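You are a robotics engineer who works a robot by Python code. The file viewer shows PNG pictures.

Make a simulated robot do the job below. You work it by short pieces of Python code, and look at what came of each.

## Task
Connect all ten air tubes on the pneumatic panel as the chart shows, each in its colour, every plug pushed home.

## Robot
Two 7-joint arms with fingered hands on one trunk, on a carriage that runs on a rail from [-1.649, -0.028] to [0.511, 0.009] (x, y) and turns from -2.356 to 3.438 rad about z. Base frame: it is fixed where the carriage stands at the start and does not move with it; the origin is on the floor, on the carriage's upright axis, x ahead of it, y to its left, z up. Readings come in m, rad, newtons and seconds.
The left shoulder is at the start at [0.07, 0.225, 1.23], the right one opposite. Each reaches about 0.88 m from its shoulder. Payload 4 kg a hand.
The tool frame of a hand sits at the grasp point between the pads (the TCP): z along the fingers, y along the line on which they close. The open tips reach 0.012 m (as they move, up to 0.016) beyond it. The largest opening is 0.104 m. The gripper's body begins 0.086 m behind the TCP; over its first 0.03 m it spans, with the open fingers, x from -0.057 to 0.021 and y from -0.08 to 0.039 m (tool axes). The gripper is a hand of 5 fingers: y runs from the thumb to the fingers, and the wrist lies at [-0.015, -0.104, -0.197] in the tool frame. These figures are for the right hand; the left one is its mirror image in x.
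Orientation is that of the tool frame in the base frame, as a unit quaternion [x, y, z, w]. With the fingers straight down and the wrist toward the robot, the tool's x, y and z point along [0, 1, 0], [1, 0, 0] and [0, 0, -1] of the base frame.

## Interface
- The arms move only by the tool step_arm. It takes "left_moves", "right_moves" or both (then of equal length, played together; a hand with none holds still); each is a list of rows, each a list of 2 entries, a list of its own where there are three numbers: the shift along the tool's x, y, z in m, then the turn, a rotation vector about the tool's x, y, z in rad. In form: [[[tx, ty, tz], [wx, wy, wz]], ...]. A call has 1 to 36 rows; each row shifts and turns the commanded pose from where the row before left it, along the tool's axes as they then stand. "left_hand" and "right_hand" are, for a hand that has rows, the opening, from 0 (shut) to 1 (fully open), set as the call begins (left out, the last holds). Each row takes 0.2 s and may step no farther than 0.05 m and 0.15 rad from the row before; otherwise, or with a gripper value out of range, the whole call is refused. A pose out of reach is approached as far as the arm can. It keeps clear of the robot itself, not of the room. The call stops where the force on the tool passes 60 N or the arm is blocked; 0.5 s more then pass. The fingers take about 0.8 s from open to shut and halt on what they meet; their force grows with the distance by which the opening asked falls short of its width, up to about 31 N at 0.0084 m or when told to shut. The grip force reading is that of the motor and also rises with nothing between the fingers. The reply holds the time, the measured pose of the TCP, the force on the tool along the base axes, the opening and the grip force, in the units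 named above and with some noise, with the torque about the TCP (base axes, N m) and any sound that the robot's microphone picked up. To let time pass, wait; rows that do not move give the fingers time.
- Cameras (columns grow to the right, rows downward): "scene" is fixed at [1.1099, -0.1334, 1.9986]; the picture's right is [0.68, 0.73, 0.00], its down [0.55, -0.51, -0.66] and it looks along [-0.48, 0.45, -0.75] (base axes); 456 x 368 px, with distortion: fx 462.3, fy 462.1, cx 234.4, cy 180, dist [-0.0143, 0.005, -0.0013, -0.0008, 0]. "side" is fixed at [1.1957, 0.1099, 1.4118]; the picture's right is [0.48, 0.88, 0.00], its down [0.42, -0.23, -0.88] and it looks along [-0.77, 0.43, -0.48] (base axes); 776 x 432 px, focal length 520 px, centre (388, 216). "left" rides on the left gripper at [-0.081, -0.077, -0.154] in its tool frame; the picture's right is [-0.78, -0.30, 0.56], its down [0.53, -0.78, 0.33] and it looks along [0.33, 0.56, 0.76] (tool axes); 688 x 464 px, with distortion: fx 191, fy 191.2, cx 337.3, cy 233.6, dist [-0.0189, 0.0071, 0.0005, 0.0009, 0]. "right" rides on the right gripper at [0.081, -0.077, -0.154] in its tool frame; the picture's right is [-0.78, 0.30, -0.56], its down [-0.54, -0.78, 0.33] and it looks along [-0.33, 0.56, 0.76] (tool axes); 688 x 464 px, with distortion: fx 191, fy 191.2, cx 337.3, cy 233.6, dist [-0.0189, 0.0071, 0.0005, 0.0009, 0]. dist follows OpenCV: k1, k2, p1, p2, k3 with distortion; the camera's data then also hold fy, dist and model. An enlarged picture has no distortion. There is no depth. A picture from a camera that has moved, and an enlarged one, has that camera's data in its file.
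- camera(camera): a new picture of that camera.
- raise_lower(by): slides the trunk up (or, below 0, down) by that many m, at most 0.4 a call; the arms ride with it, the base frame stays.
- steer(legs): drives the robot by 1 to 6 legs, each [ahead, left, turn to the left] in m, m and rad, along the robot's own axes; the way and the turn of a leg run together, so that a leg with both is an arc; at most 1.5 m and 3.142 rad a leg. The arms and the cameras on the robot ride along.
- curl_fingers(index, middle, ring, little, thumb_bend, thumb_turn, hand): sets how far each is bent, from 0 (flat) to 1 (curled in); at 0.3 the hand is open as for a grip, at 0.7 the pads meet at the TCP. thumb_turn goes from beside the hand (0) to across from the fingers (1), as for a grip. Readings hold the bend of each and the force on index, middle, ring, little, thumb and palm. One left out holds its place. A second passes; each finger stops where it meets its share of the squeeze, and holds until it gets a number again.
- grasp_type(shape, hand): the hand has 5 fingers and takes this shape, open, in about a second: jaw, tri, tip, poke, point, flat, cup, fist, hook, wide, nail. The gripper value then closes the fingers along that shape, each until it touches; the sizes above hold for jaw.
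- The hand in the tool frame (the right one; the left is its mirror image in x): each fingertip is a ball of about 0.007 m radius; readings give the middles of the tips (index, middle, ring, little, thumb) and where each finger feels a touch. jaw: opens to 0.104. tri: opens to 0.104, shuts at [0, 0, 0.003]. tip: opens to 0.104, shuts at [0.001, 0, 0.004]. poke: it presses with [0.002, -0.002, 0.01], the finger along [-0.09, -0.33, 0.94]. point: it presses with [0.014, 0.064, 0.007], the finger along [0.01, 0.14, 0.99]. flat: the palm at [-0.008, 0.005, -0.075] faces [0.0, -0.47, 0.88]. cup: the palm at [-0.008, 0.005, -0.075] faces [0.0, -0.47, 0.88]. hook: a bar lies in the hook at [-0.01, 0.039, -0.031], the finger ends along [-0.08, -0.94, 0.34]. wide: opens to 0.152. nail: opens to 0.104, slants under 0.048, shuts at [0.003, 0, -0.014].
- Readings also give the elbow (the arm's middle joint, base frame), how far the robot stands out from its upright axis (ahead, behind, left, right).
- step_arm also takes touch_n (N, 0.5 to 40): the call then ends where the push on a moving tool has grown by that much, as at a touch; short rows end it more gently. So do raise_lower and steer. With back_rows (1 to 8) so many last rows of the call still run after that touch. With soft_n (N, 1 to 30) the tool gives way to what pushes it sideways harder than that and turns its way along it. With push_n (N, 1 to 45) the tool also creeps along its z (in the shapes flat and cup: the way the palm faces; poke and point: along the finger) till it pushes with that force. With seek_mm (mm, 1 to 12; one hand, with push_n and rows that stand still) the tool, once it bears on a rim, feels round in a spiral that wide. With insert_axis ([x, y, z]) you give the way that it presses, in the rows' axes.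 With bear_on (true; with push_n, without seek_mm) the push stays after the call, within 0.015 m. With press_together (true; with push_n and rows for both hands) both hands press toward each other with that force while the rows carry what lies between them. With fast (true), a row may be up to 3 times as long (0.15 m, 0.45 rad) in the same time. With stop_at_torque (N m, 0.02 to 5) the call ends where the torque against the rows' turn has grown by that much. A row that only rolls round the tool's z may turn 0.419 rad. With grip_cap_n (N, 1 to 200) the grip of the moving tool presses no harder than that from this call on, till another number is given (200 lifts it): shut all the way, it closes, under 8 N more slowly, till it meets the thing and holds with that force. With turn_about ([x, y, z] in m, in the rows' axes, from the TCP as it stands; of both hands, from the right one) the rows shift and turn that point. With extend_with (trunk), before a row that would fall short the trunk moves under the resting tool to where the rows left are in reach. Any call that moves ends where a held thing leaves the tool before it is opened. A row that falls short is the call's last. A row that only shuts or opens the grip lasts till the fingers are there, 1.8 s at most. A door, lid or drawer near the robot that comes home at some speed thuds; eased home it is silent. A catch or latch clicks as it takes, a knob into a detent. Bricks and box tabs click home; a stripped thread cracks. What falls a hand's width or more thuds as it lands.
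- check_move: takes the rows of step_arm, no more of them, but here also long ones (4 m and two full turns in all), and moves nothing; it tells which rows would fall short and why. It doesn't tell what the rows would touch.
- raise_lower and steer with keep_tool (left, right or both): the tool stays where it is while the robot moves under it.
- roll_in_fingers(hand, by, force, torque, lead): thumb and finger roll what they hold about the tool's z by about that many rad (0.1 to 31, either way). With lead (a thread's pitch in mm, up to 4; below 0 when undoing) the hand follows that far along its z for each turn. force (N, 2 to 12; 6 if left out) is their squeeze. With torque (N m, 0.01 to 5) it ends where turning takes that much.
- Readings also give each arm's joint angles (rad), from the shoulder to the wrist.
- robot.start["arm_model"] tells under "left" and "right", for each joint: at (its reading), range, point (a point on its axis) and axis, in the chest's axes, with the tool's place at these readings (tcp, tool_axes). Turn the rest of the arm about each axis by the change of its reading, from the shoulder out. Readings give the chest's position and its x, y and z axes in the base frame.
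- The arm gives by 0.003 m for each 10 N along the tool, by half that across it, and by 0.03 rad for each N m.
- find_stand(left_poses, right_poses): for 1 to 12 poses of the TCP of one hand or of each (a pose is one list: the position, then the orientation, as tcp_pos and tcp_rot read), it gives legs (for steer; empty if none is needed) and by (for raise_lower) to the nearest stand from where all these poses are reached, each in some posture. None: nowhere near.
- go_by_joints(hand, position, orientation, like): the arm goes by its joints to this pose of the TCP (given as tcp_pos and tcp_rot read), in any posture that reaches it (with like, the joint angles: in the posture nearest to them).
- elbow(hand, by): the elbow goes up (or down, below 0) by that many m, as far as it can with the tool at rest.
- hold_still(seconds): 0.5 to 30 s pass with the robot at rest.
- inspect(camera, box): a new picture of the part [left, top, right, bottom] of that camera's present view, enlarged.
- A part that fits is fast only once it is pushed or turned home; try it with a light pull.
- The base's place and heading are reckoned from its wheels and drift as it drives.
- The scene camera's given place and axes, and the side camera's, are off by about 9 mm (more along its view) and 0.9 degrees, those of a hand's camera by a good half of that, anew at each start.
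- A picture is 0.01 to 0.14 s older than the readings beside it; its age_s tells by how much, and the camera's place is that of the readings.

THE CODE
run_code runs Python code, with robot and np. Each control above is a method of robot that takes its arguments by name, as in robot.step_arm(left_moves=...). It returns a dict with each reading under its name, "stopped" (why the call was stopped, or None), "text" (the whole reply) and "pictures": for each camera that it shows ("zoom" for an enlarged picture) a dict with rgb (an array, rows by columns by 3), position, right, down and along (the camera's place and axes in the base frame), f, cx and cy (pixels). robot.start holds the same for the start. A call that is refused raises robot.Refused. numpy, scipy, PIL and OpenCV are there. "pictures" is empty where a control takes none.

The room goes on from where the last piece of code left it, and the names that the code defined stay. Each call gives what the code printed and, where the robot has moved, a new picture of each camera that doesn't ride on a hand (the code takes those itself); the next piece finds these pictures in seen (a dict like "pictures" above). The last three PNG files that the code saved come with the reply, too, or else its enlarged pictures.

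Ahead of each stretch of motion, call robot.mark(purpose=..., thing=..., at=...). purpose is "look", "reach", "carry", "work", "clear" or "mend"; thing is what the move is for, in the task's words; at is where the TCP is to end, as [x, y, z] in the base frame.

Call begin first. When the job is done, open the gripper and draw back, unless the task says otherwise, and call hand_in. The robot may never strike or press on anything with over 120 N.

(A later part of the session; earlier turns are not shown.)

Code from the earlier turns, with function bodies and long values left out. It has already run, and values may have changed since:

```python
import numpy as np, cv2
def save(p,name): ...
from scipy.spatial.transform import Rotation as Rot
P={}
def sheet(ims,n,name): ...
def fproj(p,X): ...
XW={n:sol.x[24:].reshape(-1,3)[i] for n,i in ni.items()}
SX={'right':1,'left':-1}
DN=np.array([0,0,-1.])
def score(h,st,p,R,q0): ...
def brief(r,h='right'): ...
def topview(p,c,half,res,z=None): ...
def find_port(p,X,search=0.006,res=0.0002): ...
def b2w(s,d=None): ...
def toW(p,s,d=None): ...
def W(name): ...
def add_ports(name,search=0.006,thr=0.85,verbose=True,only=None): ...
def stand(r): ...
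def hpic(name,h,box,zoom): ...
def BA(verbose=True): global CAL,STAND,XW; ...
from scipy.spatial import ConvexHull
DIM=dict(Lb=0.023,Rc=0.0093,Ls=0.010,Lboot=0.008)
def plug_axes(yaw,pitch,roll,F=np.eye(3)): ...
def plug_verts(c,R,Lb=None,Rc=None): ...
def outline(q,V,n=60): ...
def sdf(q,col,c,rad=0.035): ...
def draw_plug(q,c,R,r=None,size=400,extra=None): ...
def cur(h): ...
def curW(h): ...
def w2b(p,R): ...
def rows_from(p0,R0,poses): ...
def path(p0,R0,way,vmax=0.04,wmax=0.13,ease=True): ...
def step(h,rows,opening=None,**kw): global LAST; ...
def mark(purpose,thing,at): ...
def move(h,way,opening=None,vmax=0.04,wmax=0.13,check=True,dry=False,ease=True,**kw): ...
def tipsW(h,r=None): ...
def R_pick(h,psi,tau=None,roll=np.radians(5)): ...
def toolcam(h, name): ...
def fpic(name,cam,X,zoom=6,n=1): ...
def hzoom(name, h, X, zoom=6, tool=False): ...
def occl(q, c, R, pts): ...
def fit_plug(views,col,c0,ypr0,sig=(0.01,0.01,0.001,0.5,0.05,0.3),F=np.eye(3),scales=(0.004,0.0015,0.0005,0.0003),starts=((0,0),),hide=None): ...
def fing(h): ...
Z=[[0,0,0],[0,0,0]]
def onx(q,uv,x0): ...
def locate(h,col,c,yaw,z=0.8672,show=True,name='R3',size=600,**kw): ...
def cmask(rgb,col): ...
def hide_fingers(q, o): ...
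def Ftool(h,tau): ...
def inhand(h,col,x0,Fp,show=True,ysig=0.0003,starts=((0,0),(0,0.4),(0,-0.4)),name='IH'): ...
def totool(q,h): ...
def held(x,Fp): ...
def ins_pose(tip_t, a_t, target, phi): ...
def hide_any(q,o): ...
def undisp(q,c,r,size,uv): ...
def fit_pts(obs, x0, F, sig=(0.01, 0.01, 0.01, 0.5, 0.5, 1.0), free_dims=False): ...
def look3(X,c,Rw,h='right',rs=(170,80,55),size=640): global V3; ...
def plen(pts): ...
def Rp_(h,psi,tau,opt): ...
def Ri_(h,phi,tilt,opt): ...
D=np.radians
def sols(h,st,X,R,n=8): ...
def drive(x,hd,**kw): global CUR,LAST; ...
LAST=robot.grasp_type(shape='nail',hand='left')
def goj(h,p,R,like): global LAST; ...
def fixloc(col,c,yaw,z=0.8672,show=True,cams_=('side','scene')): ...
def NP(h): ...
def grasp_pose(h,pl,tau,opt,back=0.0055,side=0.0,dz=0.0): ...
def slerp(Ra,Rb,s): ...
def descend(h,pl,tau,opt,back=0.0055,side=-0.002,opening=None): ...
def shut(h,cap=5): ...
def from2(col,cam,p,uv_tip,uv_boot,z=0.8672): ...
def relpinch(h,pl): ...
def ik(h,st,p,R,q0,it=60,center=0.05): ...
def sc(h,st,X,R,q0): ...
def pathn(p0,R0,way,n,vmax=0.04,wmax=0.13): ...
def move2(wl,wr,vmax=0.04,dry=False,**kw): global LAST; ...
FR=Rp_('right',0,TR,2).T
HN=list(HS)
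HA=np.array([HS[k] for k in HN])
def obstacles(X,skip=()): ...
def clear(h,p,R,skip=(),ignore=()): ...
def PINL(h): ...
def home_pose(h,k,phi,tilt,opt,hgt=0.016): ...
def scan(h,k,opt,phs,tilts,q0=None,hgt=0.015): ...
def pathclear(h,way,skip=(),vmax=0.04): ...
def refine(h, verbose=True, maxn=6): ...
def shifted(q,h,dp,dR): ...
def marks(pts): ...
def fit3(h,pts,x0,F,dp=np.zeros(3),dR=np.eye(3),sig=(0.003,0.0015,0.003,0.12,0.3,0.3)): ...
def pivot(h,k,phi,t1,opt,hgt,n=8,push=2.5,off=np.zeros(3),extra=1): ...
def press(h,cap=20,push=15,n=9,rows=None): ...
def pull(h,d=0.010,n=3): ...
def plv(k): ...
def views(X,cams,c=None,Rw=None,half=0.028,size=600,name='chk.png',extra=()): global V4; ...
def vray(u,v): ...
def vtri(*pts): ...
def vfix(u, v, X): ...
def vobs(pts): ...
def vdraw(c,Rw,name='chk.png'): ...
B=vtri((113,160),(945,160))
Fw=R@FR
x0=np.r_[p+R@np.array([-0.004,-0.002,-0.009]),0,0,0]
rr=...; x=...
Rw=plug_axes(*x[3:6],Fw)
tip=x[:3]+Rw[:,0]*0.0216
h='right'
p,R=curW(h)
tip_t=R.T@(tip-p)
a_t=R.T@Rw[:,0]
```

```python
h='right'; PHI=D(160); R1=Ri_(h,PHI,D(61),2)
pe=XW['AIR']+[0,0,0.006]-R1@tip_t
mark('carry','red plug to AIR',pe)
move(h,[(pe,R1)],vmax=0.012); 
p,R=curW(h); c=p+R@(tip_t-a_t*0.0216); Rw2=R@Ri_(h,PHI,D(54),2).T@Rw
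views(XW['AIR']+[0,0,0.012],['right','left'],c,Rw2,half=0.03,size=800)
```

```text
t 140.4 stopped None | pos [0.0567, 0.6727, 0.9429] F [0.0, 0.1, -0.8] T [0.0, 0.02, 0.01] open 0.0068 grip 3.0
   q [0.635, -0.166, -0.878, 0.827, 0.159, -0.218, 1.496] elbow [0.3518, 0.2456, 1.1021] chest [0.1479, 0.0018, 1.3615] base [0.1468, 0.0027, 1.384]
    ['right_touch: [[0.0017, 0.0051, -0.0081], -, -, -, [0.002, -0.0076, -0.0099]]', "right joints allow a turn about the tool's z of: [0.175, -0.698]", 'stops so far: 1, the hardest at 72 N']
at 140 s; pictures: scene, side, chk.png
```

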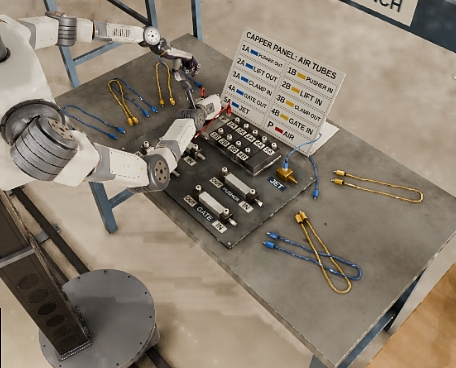

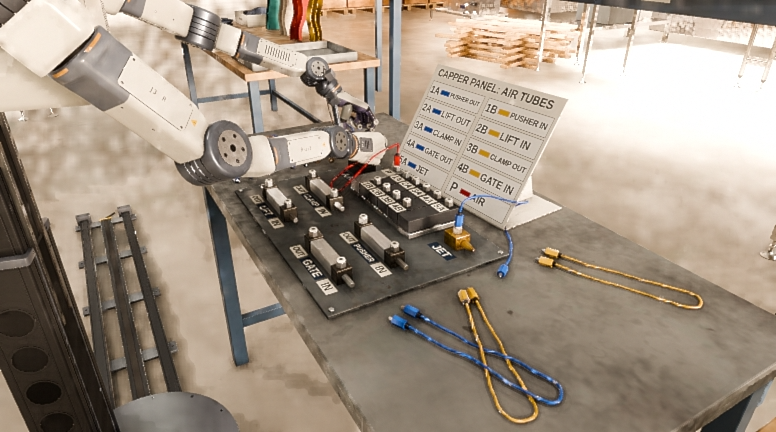

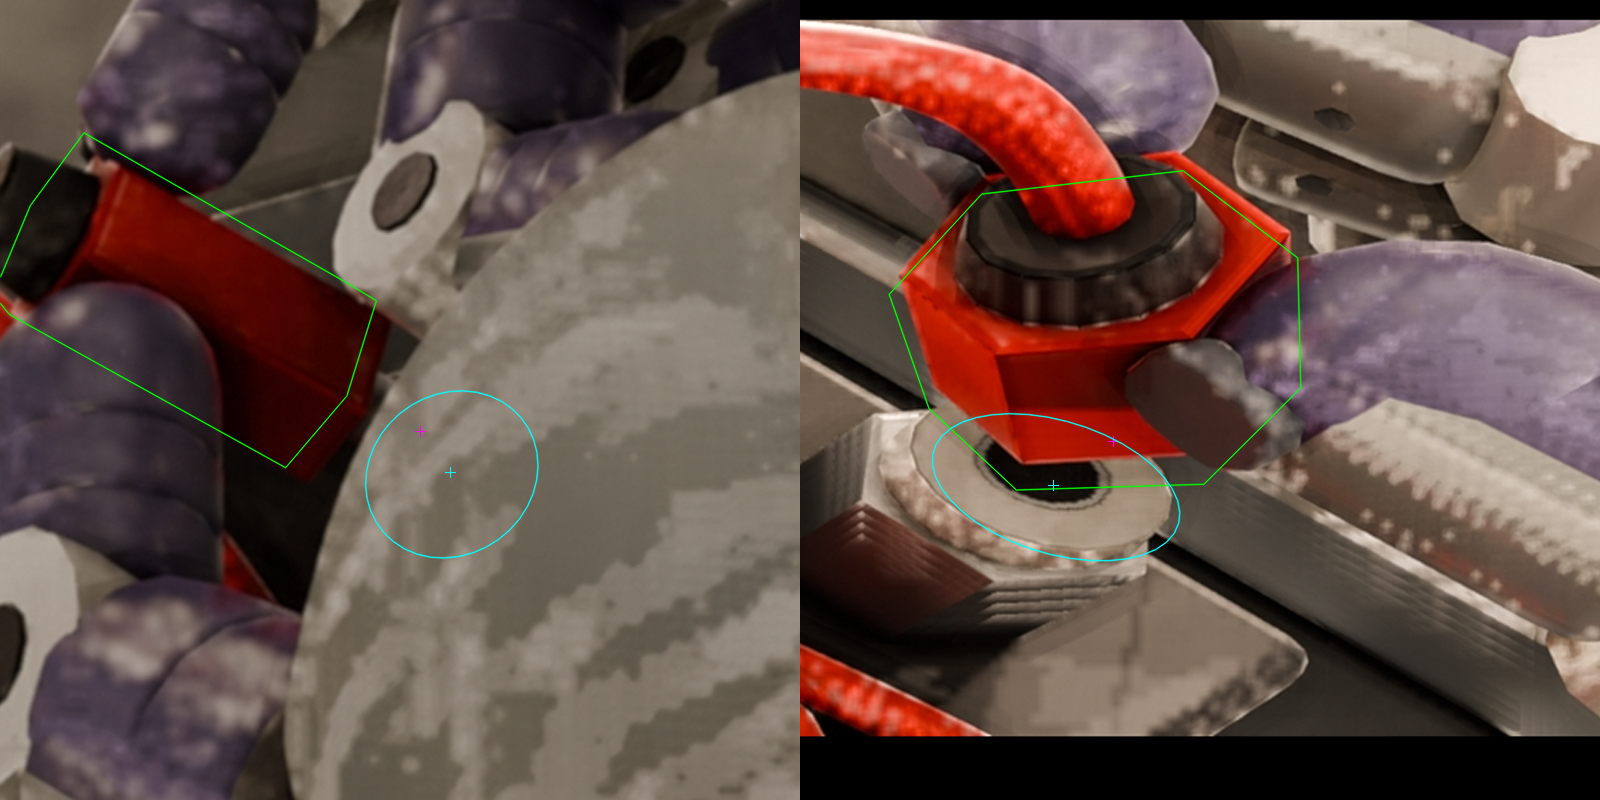

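```python
dp,dR=refine('right')
def vmove(i,h,dp,dR):
    p,R=curW(h); q=dict(V4['qs'][i]); q['position']=p+dp+dR@(q['position']-p)
    for k in('right','down','along'): q[k]=dR@q[k]
    V4['qs'][i]=q
vmove(0,'right',dp,dR); vfix(1040,470,XW['AIR'])
x,rr=fit_pts(vobs([('rear',98,153),('front',392,317),('front',365,413),('front',306,480),('boot',1078,208),('rear',902,275),('rear',995,353),('rear',1187,335),('rear',1289,235),('rear',1182,153),('front',935,388),('front',1022,463)]),np.r_[c,0,0,0],Rw2); print(x,rr)
Rw3=plug_axes(*x[3:6],Rw2); tip=x[:3]+Rw3[:,0]*0.0216; print('tip-port',tip-XW['AIR'],'a',Rw3[:,0])
vdraw(x[:3],Rw3)
```

```text
refine ['1A', '2A', '3A'] [-0.4  1.7  0.6  0.1 -0.4  0.6] +- [0.2 0.5 0.6] rms 0.48
[ 0.0656  0.667   0.9421  0.0041 -0.01   -0.0154] [[-0.1, -0.2], [0.2, -0.1], [0.1, -0.0], [-0.1, 0.5], [-0.2, 0.0], [-0.8, -0.1], [-0.4, 0.4], [0.7, 0.6], [0.9, -0.2], [0.1, -0.5], [-0.2, -0.2], [0.1, 0.3]]
tip-port [0.0006 0.0005 0.0067] a [ 0.59   -0.271  -0.7606]
at 140 s; pictures: chk.png
```

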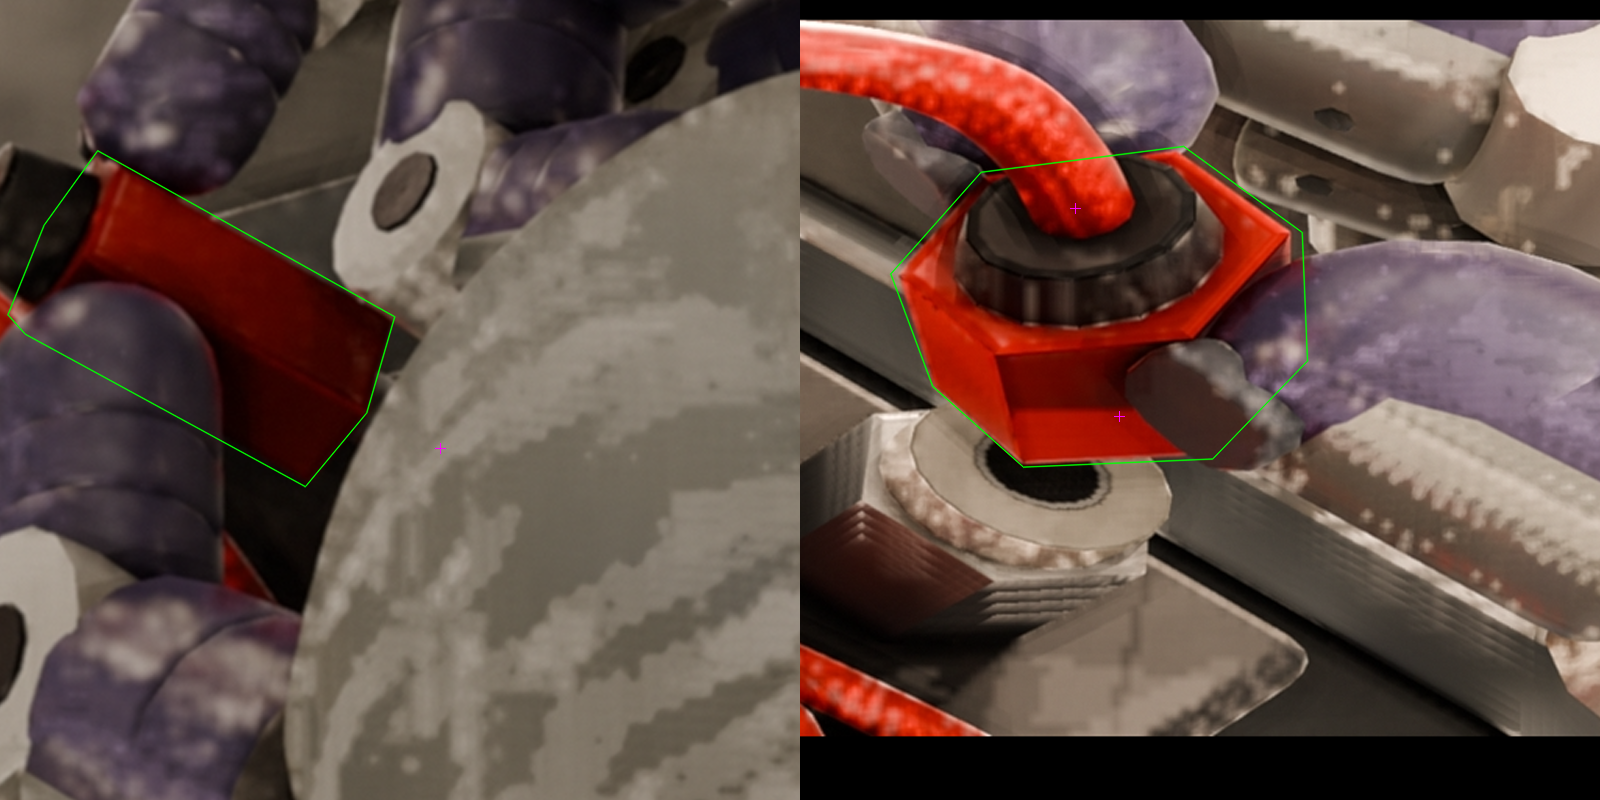

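```python
def shift(h,d,n=3,extra=1,**kw):
    p0,R0=curW(h); v=[float(x) for x in R0.T@np.array(d)/n]
    return step(h,[[v,[0,0,0]]]*n+[Z]*extra,**kw)
aW=Rw3[:,0]; cW=x[:3].copy()
d=np.array([-0.0005,-0.0005,-0.0075])
shift('right',d,4)
views(XW['AIR']+[-0.008,0.004,0.012],['right','left'],cW+d,Rw3,half=0.03,size=800)
```

```text
t 141.5 stopped None | pos [0.0557, 0.6746, 0.9341] F [-0.3, 0.9, 0.9] T [0.01, 0.0, 0.01] open 0.0068 grip 3.4
   q [0.654, -0.162, -0.934, 0.789, 0.079, -0.185, 1.634] elbow [0.3518, 0.253, 1.102] chest [0.1478, 0.0018, 1.3622] base [0.1468, 0.0027, 1.384]
    ['right_touch: [[0.0017, 0.0057, -0.008], -, -, -, [0.003, -0.0088, -0.0096]]', "right joints allow a turn about the tool's z of: [0.349, -0.524]", 'stops so far: 1, the hardest at 72 N']
at 142 s; pictures: scene, side, chk.png
```

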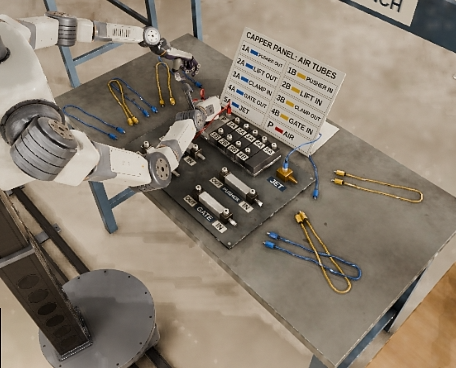

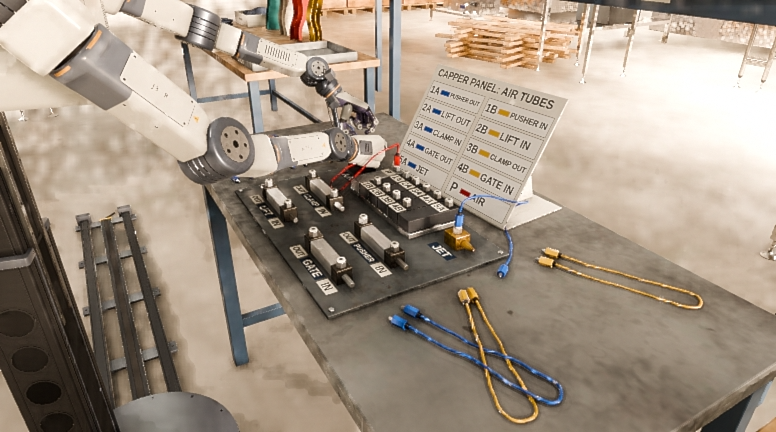

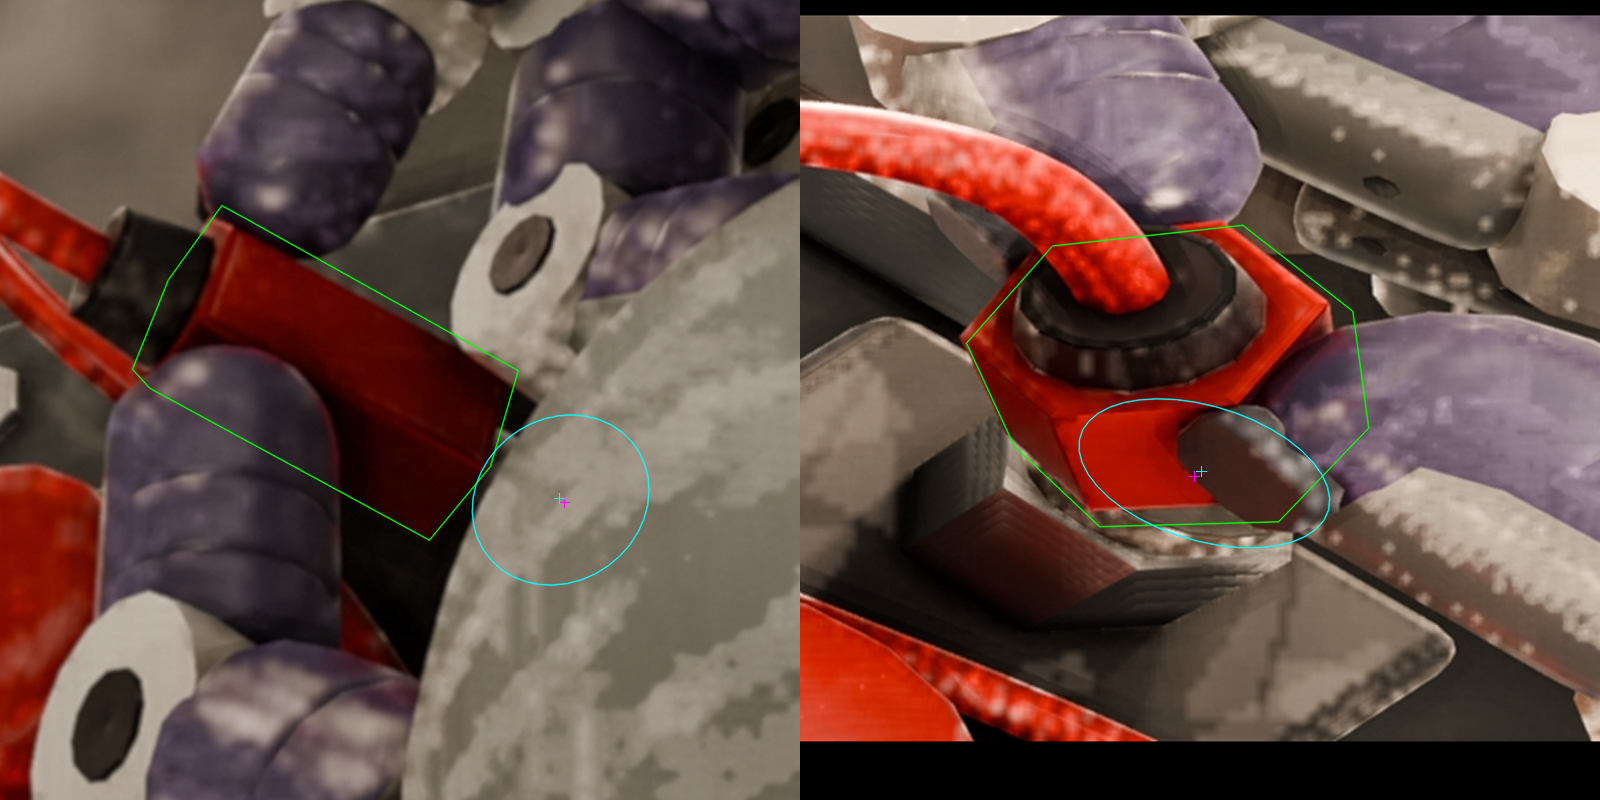

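```python
def swing(h,aW,L,phi,t1,opt,g_t,n=10,push=2.0,sink=0.003,over=0.0,extra=1):
    # turn the plug upright about its tip; g_t: pinch point on the plug's axis (tool frame), L: pinch to tip
    p0,R0=curW(h); g0=p0+R0@g_t; T=g0+aW*L; R1=Ri_(h,phi,t1,opt); lean=np.arccos(-aW[2]); u=-np.r_[aW[:2],0]/np.linalg.norm(aW[:2]); poses=[]
    w=np.ones(n); w[0]=0.5; w[-1]=0.5
    for s in np.cumsum(w)/w.sum():
        l=lean*(1-s)-over*s; R=slerp(R0,R1,s); g=T+L*(np.sin(l)*u+[0,0,np.cos(l)])-[0,0,sink*s]; poses.append((g-R@g_t,R))
    print('clear',min(clear(h,p,R,skip=(KEY,)) for p,R in poses))
    Rm=slerp(R0,R1,0.5)
    step(h,rows_from(p0,R0,poses)+[Z]*extra,push_n=push,insert_axis=[float(v) for v in Rm.T@DN]); fing(h)
    p,R=curW(h); print('pinch rel port',(p+R@g_t-XW[KEY]).round(4))
KEY='AIR'; g_t=tip_t-a_t*0.030
mark('work','red plug into port AIR',home_pose('right','AIR',PHI,D(47),2,0.016)[0])
swing('right',aW,0.030,PHI,D(53),2,g_t,sink=0.001)
UP=np.stack([DN,[1,0,0],np.cross(DN,[1,0,0])],1)
views(XW['AIR']+[0,0,0.016],['right','left','side'],XW['AIR']+[0,0,0.017],UP,half=0.03,size=640)
```

```text
clear (0.0041, 'l_pip', 'manifold')
t 144.1 stopped None | pos [0.0739, 0.6652, 0.9346] F [0.5, 0.2, 0.9] T [0.0, 0.0, 0.0] open 0.0063 grip 3.0
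   q [0.658, -0.096, -0.976, 0.944, 0.099, -0.4, 1.587] elbow [0.3735, 0.2516, 1.1024] chest [0.1479, 0.0017, 1.3622] base [0.1468, 0.0027, 1.384]
    ['right_touch: [[0.0027, 0.0038, -0.0084], -, -, -, [0.0025, -0.0091, -0.0059]]', "right joints allow a turn about the tool's z of: [0.524, -1.047]", 'stops so far: 1, the hardest at 72 N']
   tips [0.0036, 0.0089, -0.0134] [0.003, -0.0132, -0.0141] ff [3.8, 0.1, 0.0, 0.0, 3.6, 0.0] tipsW [[0.0841, 0.6702, 0.9455], [0.0774, 0.6492, 0.9454]]
pinch rel port [-0.0013  0.0015  0.0214]
at 144 s; pictures: scene, side, chk.png
```

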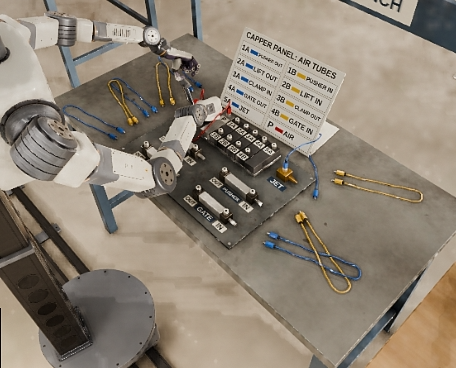

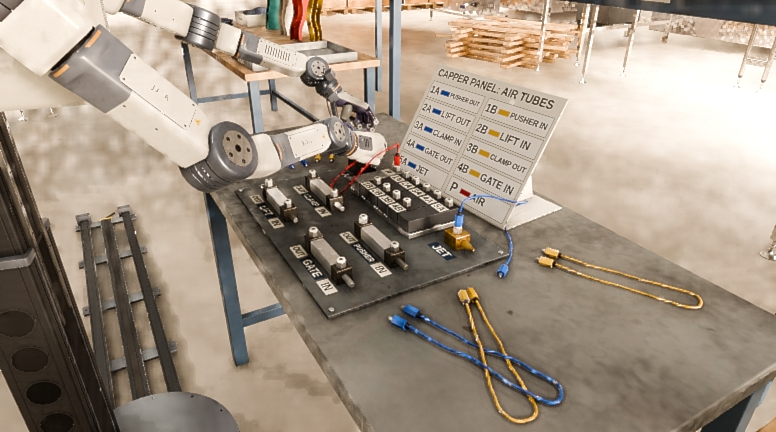

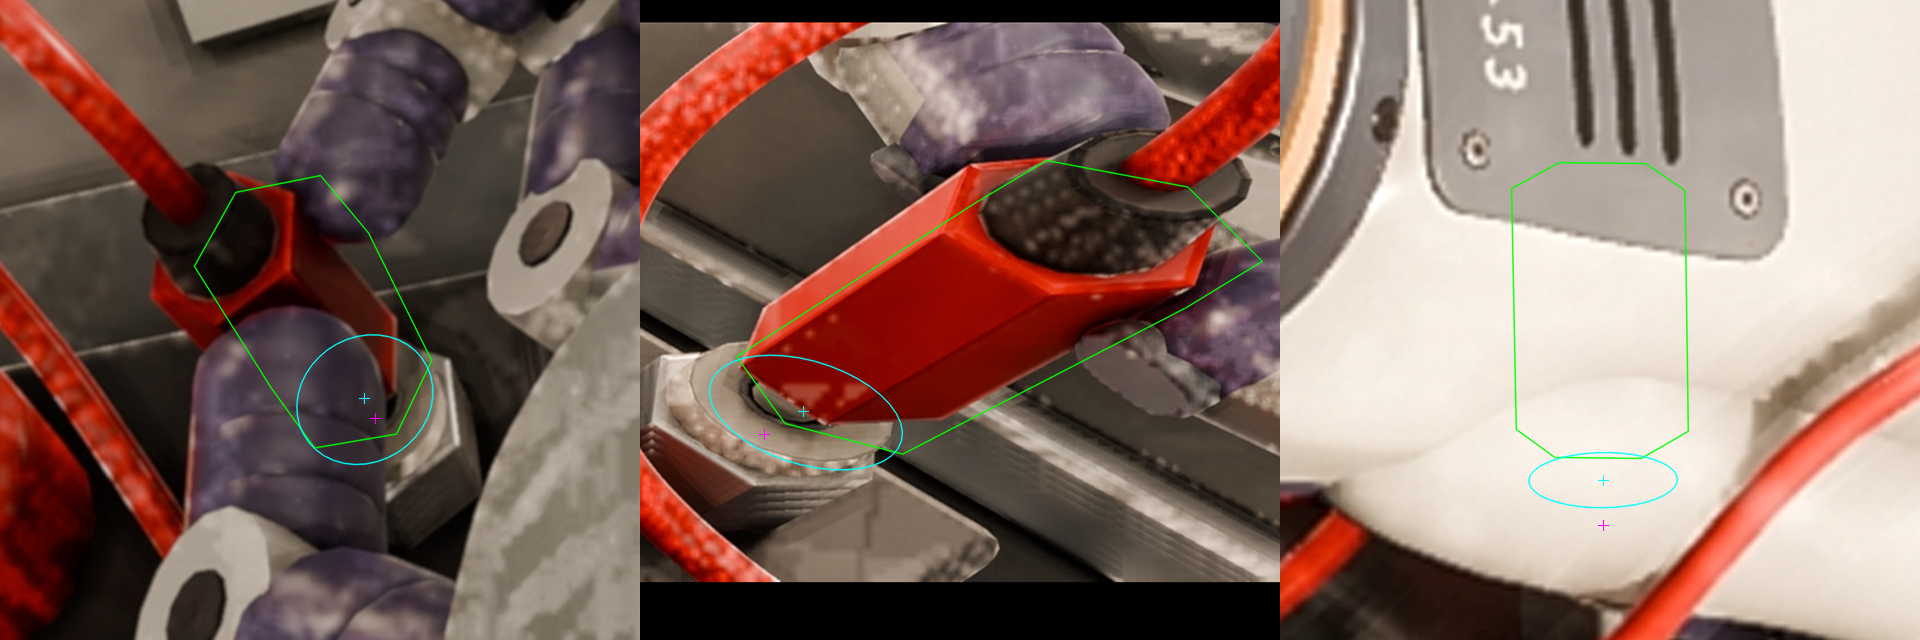

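```python
dp,dR=refine('right'); vmove(0,'right',dp,dR); vfix(793,398,XW['AIR'])
x,rr=fit_pts(vobs([('boot',185,208),('rear',293,193),('rear',291,278),('rear',150,296),('front',397,320),('boot',1160,172),('rear',972,163),('rear',971,218),('rear',1047,294),('rear',1192,287),('front',763,310),('front',740,362),('front',823,424),('front',945,419)]),np.r_[XW['AIR']+[0,0,0.017],0,0,0],UP); print(x,rr)
Rw3=plug_axes(*x[3:6],UP); tip=x[:3]+Rw3[:,0]*0.0216; print('tip-port',tip-XW['AIR'],'a',Rw3[:,0],'centre',x[:3]-XW['AIR'])
vdraw(x[:3],Rw3)
```

```text
refine ['1A', '2A', '3A', '4A'] [-0.1  0.5 -0.   0.   0.3  0.1] +- [0.2 0.5 0.5] rms 0.16
[ 0.0748  0.661   0.9384  0.1491 -0.0168 -0.4035] [[-0.3, -0.8], [0.5, -0.0], [0.0, -0.4], [-0.1, 0.1], [0.5, -0.0], [1.4, -0.6], [-0.1, -0.3], [-3.1, 1.1], [-0.0, 0.3], [0.7, 0.4], [0.2, -0.6], [-0.5, 0.2], [-0.2, 0.2], [0.0, 0.5]]
tip-port [ 0.0004  0.     -0.002 ] a [ 0.1485 -0.0168 -0.9888] centre [-0.0028  0.0004  0.0194]
at 144 s; pictures: chk.png
```

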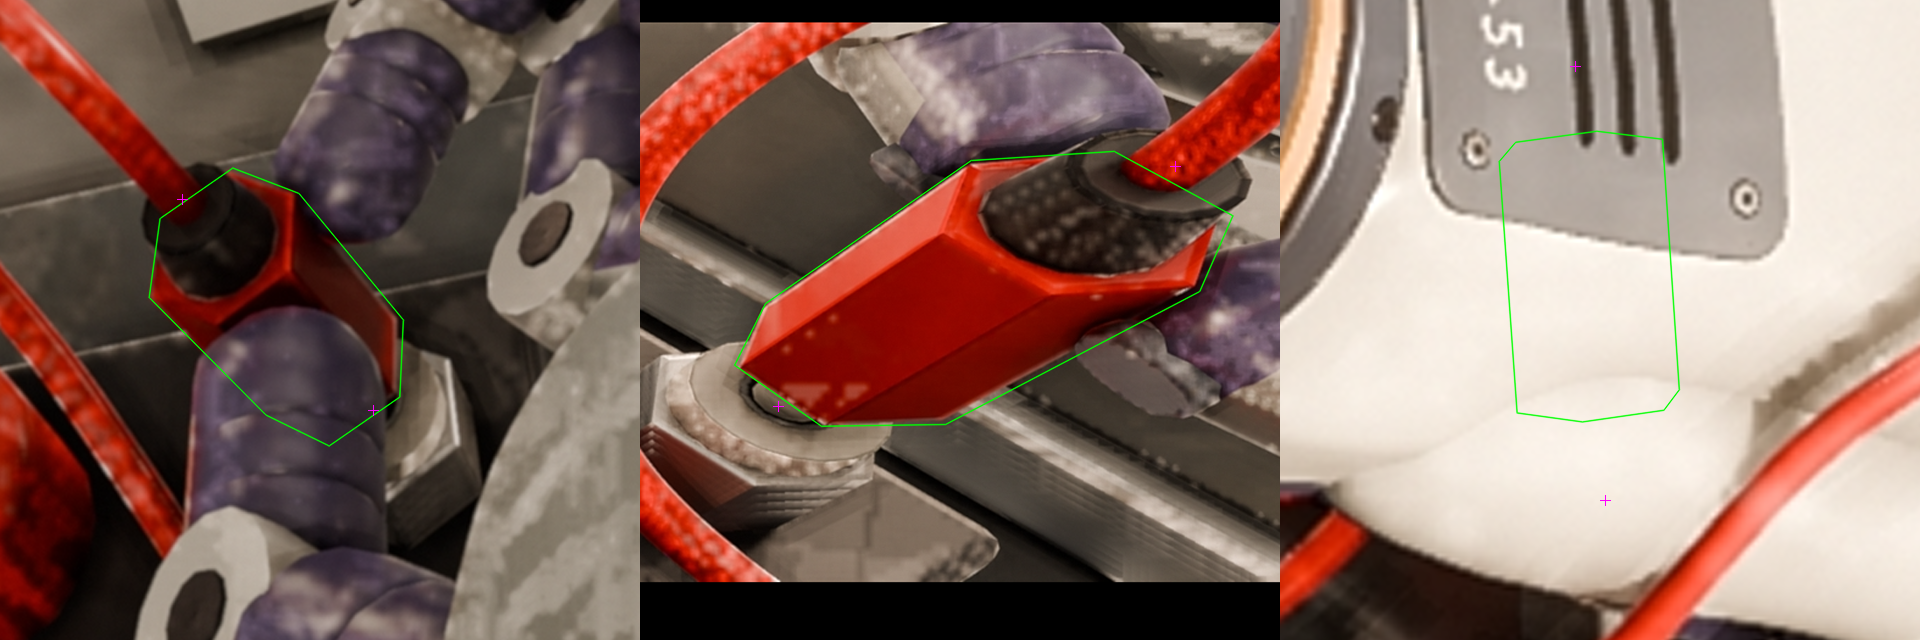

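```python
def adj(h,d,phi,t1,opt,n=4,gt=None):
    gt=PINL(h) if gt is None else gt
    p0,R0=curW(h); g0=p0+R0@gt; R1=Ri_(h,phi,t1,opt); poses=[]
    for s in np.linspace(0,1,n+1)[1:]:
        R=slerp(R0,R1,s); poses.append((g0+s*np.array(d)-R@gt,R))
    return rows_from(p0,R0,poses)
ok=press('right',10,6,rows=adj('right',[0.0038,-0.0005,0],PHI,D(50),2,gt=g_t)+[Z]*2); print(ok)
views(XW['AIR']+[0,0,0.016],['right','left'],XW['AIR']+[0,0,0.017],UP,half=0.03,size=700)
```

```text
t 145.5 stopped stopped in row 5 (right hand): the held thing left the tool; the commanded pose is now the measured one | pos [0.0774, 0.6633, 0.9309] F [-0.3, -0.4, 0.3] T [-0.01, -0.01, 0.01] open 0.0 grip 4.9
   q [0.663, -0.096, -0.983, 0.944, 0.096, -0.435, 1.573] elbow [0.3741, 0.2503, 1.101] chest [0.148, 0.0018, 1.3622] base [0.1468, 0.0027, 1.384]
    ["right joints allow a turn about the tool's z of: [0.524, -1.047]", 'stops so far: 1, the hardest at 72 N', 'stopped in row 5 (right hand): the held thing left the tool; the commanded pose is now the measured one']
   tips [0.0038, 0.0048, -0.0139] [0.0022, -0.0067, -0.0155] ff [0.0, 0.0, 0.0, 0.0, 0.0, 0.0] tipsW [[0.086, 0.6646, 0.9426], [0.0842, 0.653, 0.9424]]
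moved [ 3.5 -1.9 -3.7]
False
at 146 s; pictures: scene, side, chk.png
```

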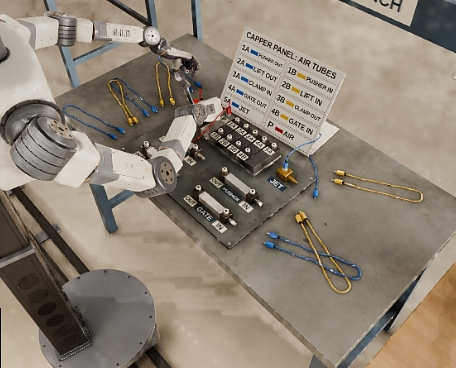

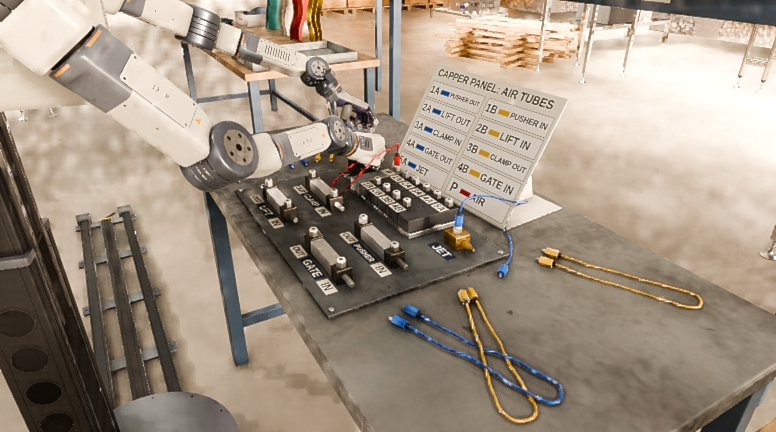

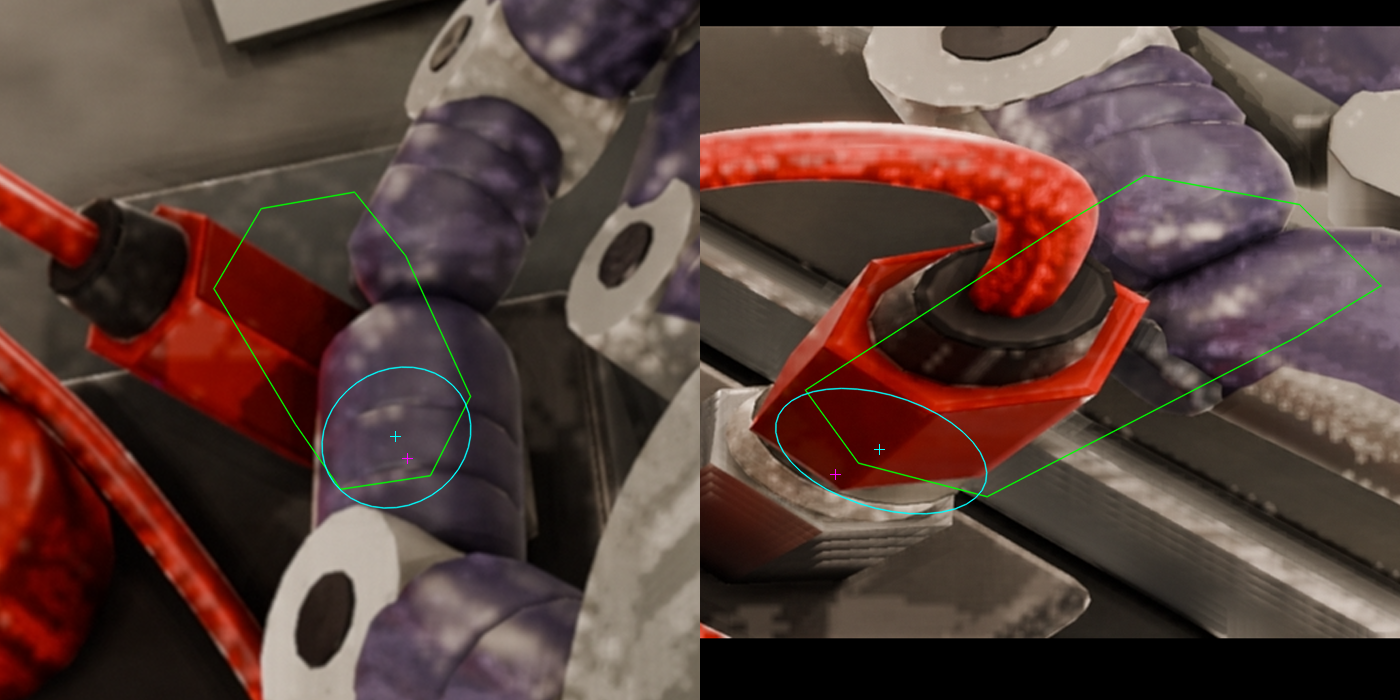

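```python
views(XW['AIR']+[-0.004,0,0.016],['right','left'],half=0.03,size=800)
```

```text
at 146 s; pictures: chk.png
```

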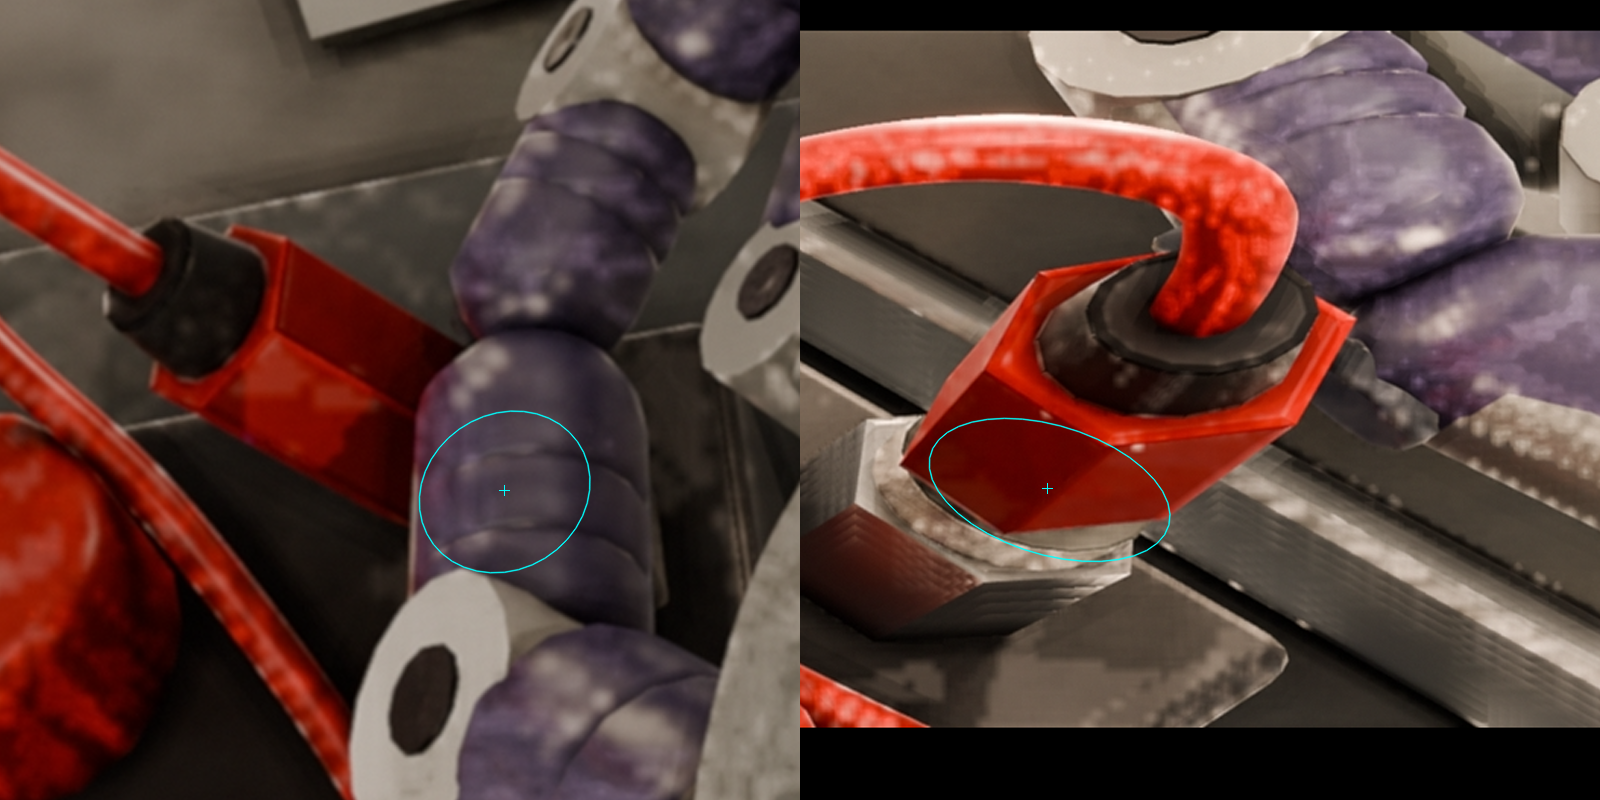

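```python
dp,dR=refine('right'); vmove(0,'right',dp,dR); vfix(1034,472,XW['AIR'])
F0=Rot.from_rotvec([0,D(-30),0]).as_matrix()@UP; print(F0[:,0])
x,rr=fit_pts(vobs([('boot',132,272),('rear',232,228),('rear',286,238),('rear',274,333),('rear',197,410),('rear',152,390),('boot',1200,310),('rear',1038,272),('rear',987,370),('rear',1113,447),('rear',1291,426),('rear',1355,317),('front',901,465),('front',1008,532),('front',1170,515)]),np.r_[XW['AIR']+[-0.01,0,0.017],0,0,0],F0); print(x,rr)
Rw3=plug_axes(*x[3:6],F0); tip=x[:3]+Rw3[:,0]*0.0216; print('tip-port',tip-XW['AIR'],'a',Rw3[:,0],'centre',x[:3]-XW['AIR'],'corner dir',Rw3[:,1])
vdraw(x[:3],Rw3)
```

```text
refine ['1A', '2A', '3A', '4A'] [-1.5 -0.2  0.4  0.  -0.2 -0.8] +- [0.3 0.5 0.5] rms 0.39
[ 0.5    0.    -0.866]
[ 0.0676  0.6626  0.9361  0.0147 -0.0754 -0.4461] [[0.0, -0.4], [0.1, -0.5], [0.1, -0.3], [-0.1, -0.3], [0.4, 0.1], [-0.2, 0.2], [0.2, -0.0], [-0.4, -0.1], [-0.9, 0.2], [-0.9, 0.4], [0.8, 0.3], [0.9, 0.2], [-0.2, -0.4], [-0.1, 0.1], [0.5, 0.2]]
tip-port [ 0.001   0.0003 -0.0013] a [ 0.5112 -0.0754 -0.8561] centre [-0.0101  0.0019  0.0171] corner dir [0.7912 0.4302 0.4346]
at 146 s; pictures: chk.png
```

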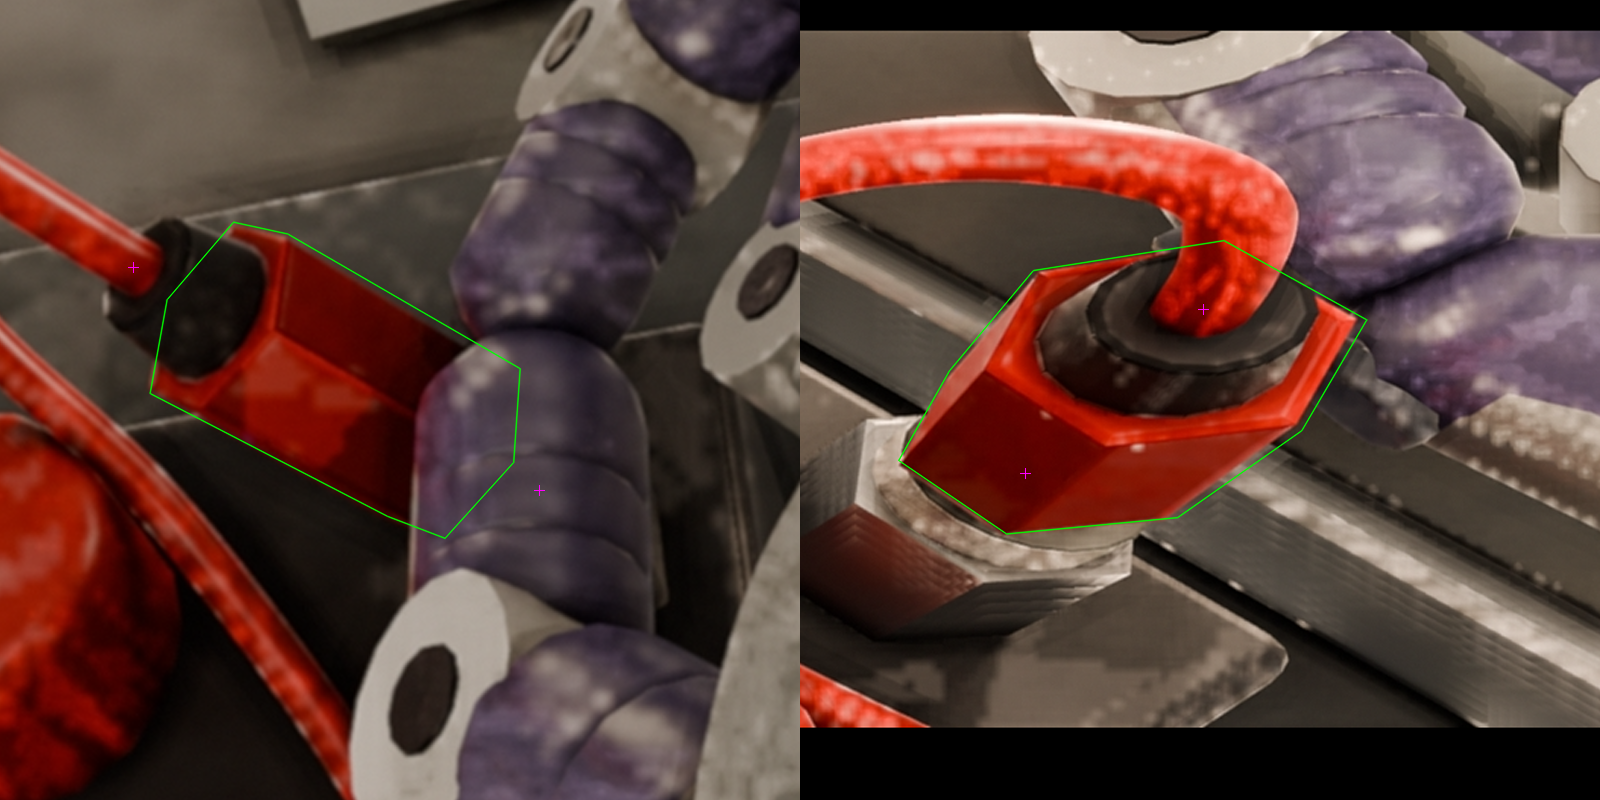

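```python
h='right'; aW=Rw3[:,0]; cW=x[:3].copy()
ns=[Rw3@np.array([0,np.cos(t),np.sin(t)]) for t in D(30)+np.arange(6)*np.pi/3]
n=max(ns,key=lambda v:v@np.array([0.45,0.89,0])); print(n)
def Ry_(y,tilt,phi):
    b=np.array([np.cos(phi),np.sin(phi),0]); z=np.sin(tilt)*b+np.cos(tilt)*DN; z=z-y*(z@y); z/=np.linalg.norm(z); return np.stack([np.cross(y,z),y,z],1)
def DM(h): return np.array([0.0028*SX[h],-0.0012,-0.0145])
G=cW-aW*0.0052
for fr in (1,0.6):
  for t in (46,50,54):
    y=n*fr+(1-fr)*np.array([0.45,0.89,0]); y/=np.linalg.norm(y)
    Rg=Ry_(y,D(t),D(152)); pg=G-Rg@DM(h)-dp
    q,e,m,pts=ik(h,stand(LAST),*w2b(pg,Rg),LAST[h+'_joint angles'],it=40)
    print(fr,t,pg,clear(h,pg,Rg,skip=('AIR',)),round(e,4),round(m,2),Rg.T@aW)
print([(n_,a.round(3).tolist()) for n_,a in zip(HN,HA)])
```

```text
[0.5175 0.8223 0.2366]
1 46 [0.0612 0.6712 0.9289] (0.0136, 't_tip', 'knob') 0.0 0.14 [-0.9681 -0.      0.2504]
1 50 [0.0604 0.6715 0.9295] (0.0099, 'l_pip', 'manifold') 0.0 0.14 [-0.9834 -0.      0.1813]
1 54 [0.0597 0.6718 0.9302] (0.0067, 'l_pip', 'manifold') 0.0 0.13 [-0.9938 -0.      0.1116]
0.6 46 [0.0605 0.67   0.9284] (0.0123, 'l_pip', 'manifold') 0.0 0.17 [-0.9648  0.0658  0.2547]
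0.6 50 [0.0597 0.6703 0.9291] (0.0087, 'l_pip', 'manifold') 0.0 0.17 [-0.9802  0.0658  0.1865]
0.6 54 [0.059  0.6706 0.9298] (0.0055, 'l_pip', 'manifold') 0.0 0.15 [-0.9909  0.0658  0.1175]
[('i_tip', [0.004, 0.008, -0.014, 0.007]), ('i_dip', [0.004, 0.022, -0.019, 0.01]), ('i_mid', [0.004, 0.029, -0.03, 0.008]), ('i_pip', [0.005, 0.036, -0.04, 0.01]), ('i_prox', [0.006, 0.031, -0.06, 0.009]), ('i_mcp', [0.008, 0.025, -0.078, 0.012]), ('t_tip', [0.002, -0.017, -0.015, 0.008]), ('t_dist', [0.002, -0.029, -0.018, 0.008]), ('t_ip', [0.001, -0.041, -0.022, 0.013]), ('t_mcp', [0.0, -0.04, -0.05, 0.011]), ('t_meta', [0.005, -0.035, -0.075, 0.018]), ('t_base', [0.003, -0.03, -0.1, 0.021]), ('m_dip', [-0.009, 0.001, -0.032, 0.01]), ('m_mid', [-0.01, 0.016, -0.032, 0.008]), ('m_pip', [-0.012, 0.032, -0.033, 0.01]), ('r_dip', [-0.027, -0.002, -0.039, 0.01]), ('r_mid', [-0.029, 0.012, -0.038, 0.008]), ('r_pip', [-0.031, 0.027, -0.038, 0.01]), ('l_dip', [-0.04, 0.0, -0.047, 0.009]), ('l_pip', [-0.047, 0.02, -0.048, 0.01]), ('l_prox', [-0.048, 0.02, -0.066, 0.008]), ('l_mcp', [-0.049, 0.02, -0.084, 0.01]), ('hypo', [-0.042, -0.01, -0.105, 0.016]), ('flange', [-0.015, -0.06, -0.14, 0.042]), ('wrist', [-0.015, -0.104, -0.197, 0.058]), ('cam', [0.085, -0.083, -0.163, 0.021]), ('stalk', [0.05, -0.08, -0.16, 0.008])]
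at 146 s; pictures: none, as the robot has not moved
```

```python
y=n*0.85+0.15*np.array([0.45,0.89,0]); y/=np.linalg.norm(y)
Rg=Ry_(y,D(50),D(152)); pg=G-Rg@DM(h)-dp
mark('mend','red plug leaning in port AIR',pg)
p0,R0=curW(h); poses,rows=path(p0,R0,[(pg,Rg)],vmax=0.006,wmax=0.08)
step(h,[Z]+rows,opening=0.28); fing(h)
views(XW['AIR']+[-0.008,0,0.016],['right','left'],cW,Rw3,half=0.03,size=800,extra=tipsW(h)[[0,4]])
```

```text
t 148.8 stopped None | pos [0.0603, 0.6714, 0.9288] F [0.4, 0.3, 0.2] T [-0.03, -0.01, -0.04] open 0.0283 grip 0.0
   q [0.838, -0.145, -1.525, 0.853, -0.476, -0.684, 2.609] elbow [0.3602, 0.2893, 1.1395] chest [0.1477, 0.0018, 1.3621] base [0.1468, 0.0027, 1.384]
    ["right joints allow a turn about the tool's z of: [0.698, -0.524]", 'stops so far: 1, the hardest at 72 N']
   tips [0.0024, 0.0223, -0.0139] [0.0017, -0.0219, -0.0151] ff [0.0, 0.1, 0.0, 0.0, 0.1, 0.0] tipsW [[0.0775, 0.6831, 0.9437], [0.0562, 0.6453, 0.9351]]
at 149 s; pictures: scene, side, chk.png
```

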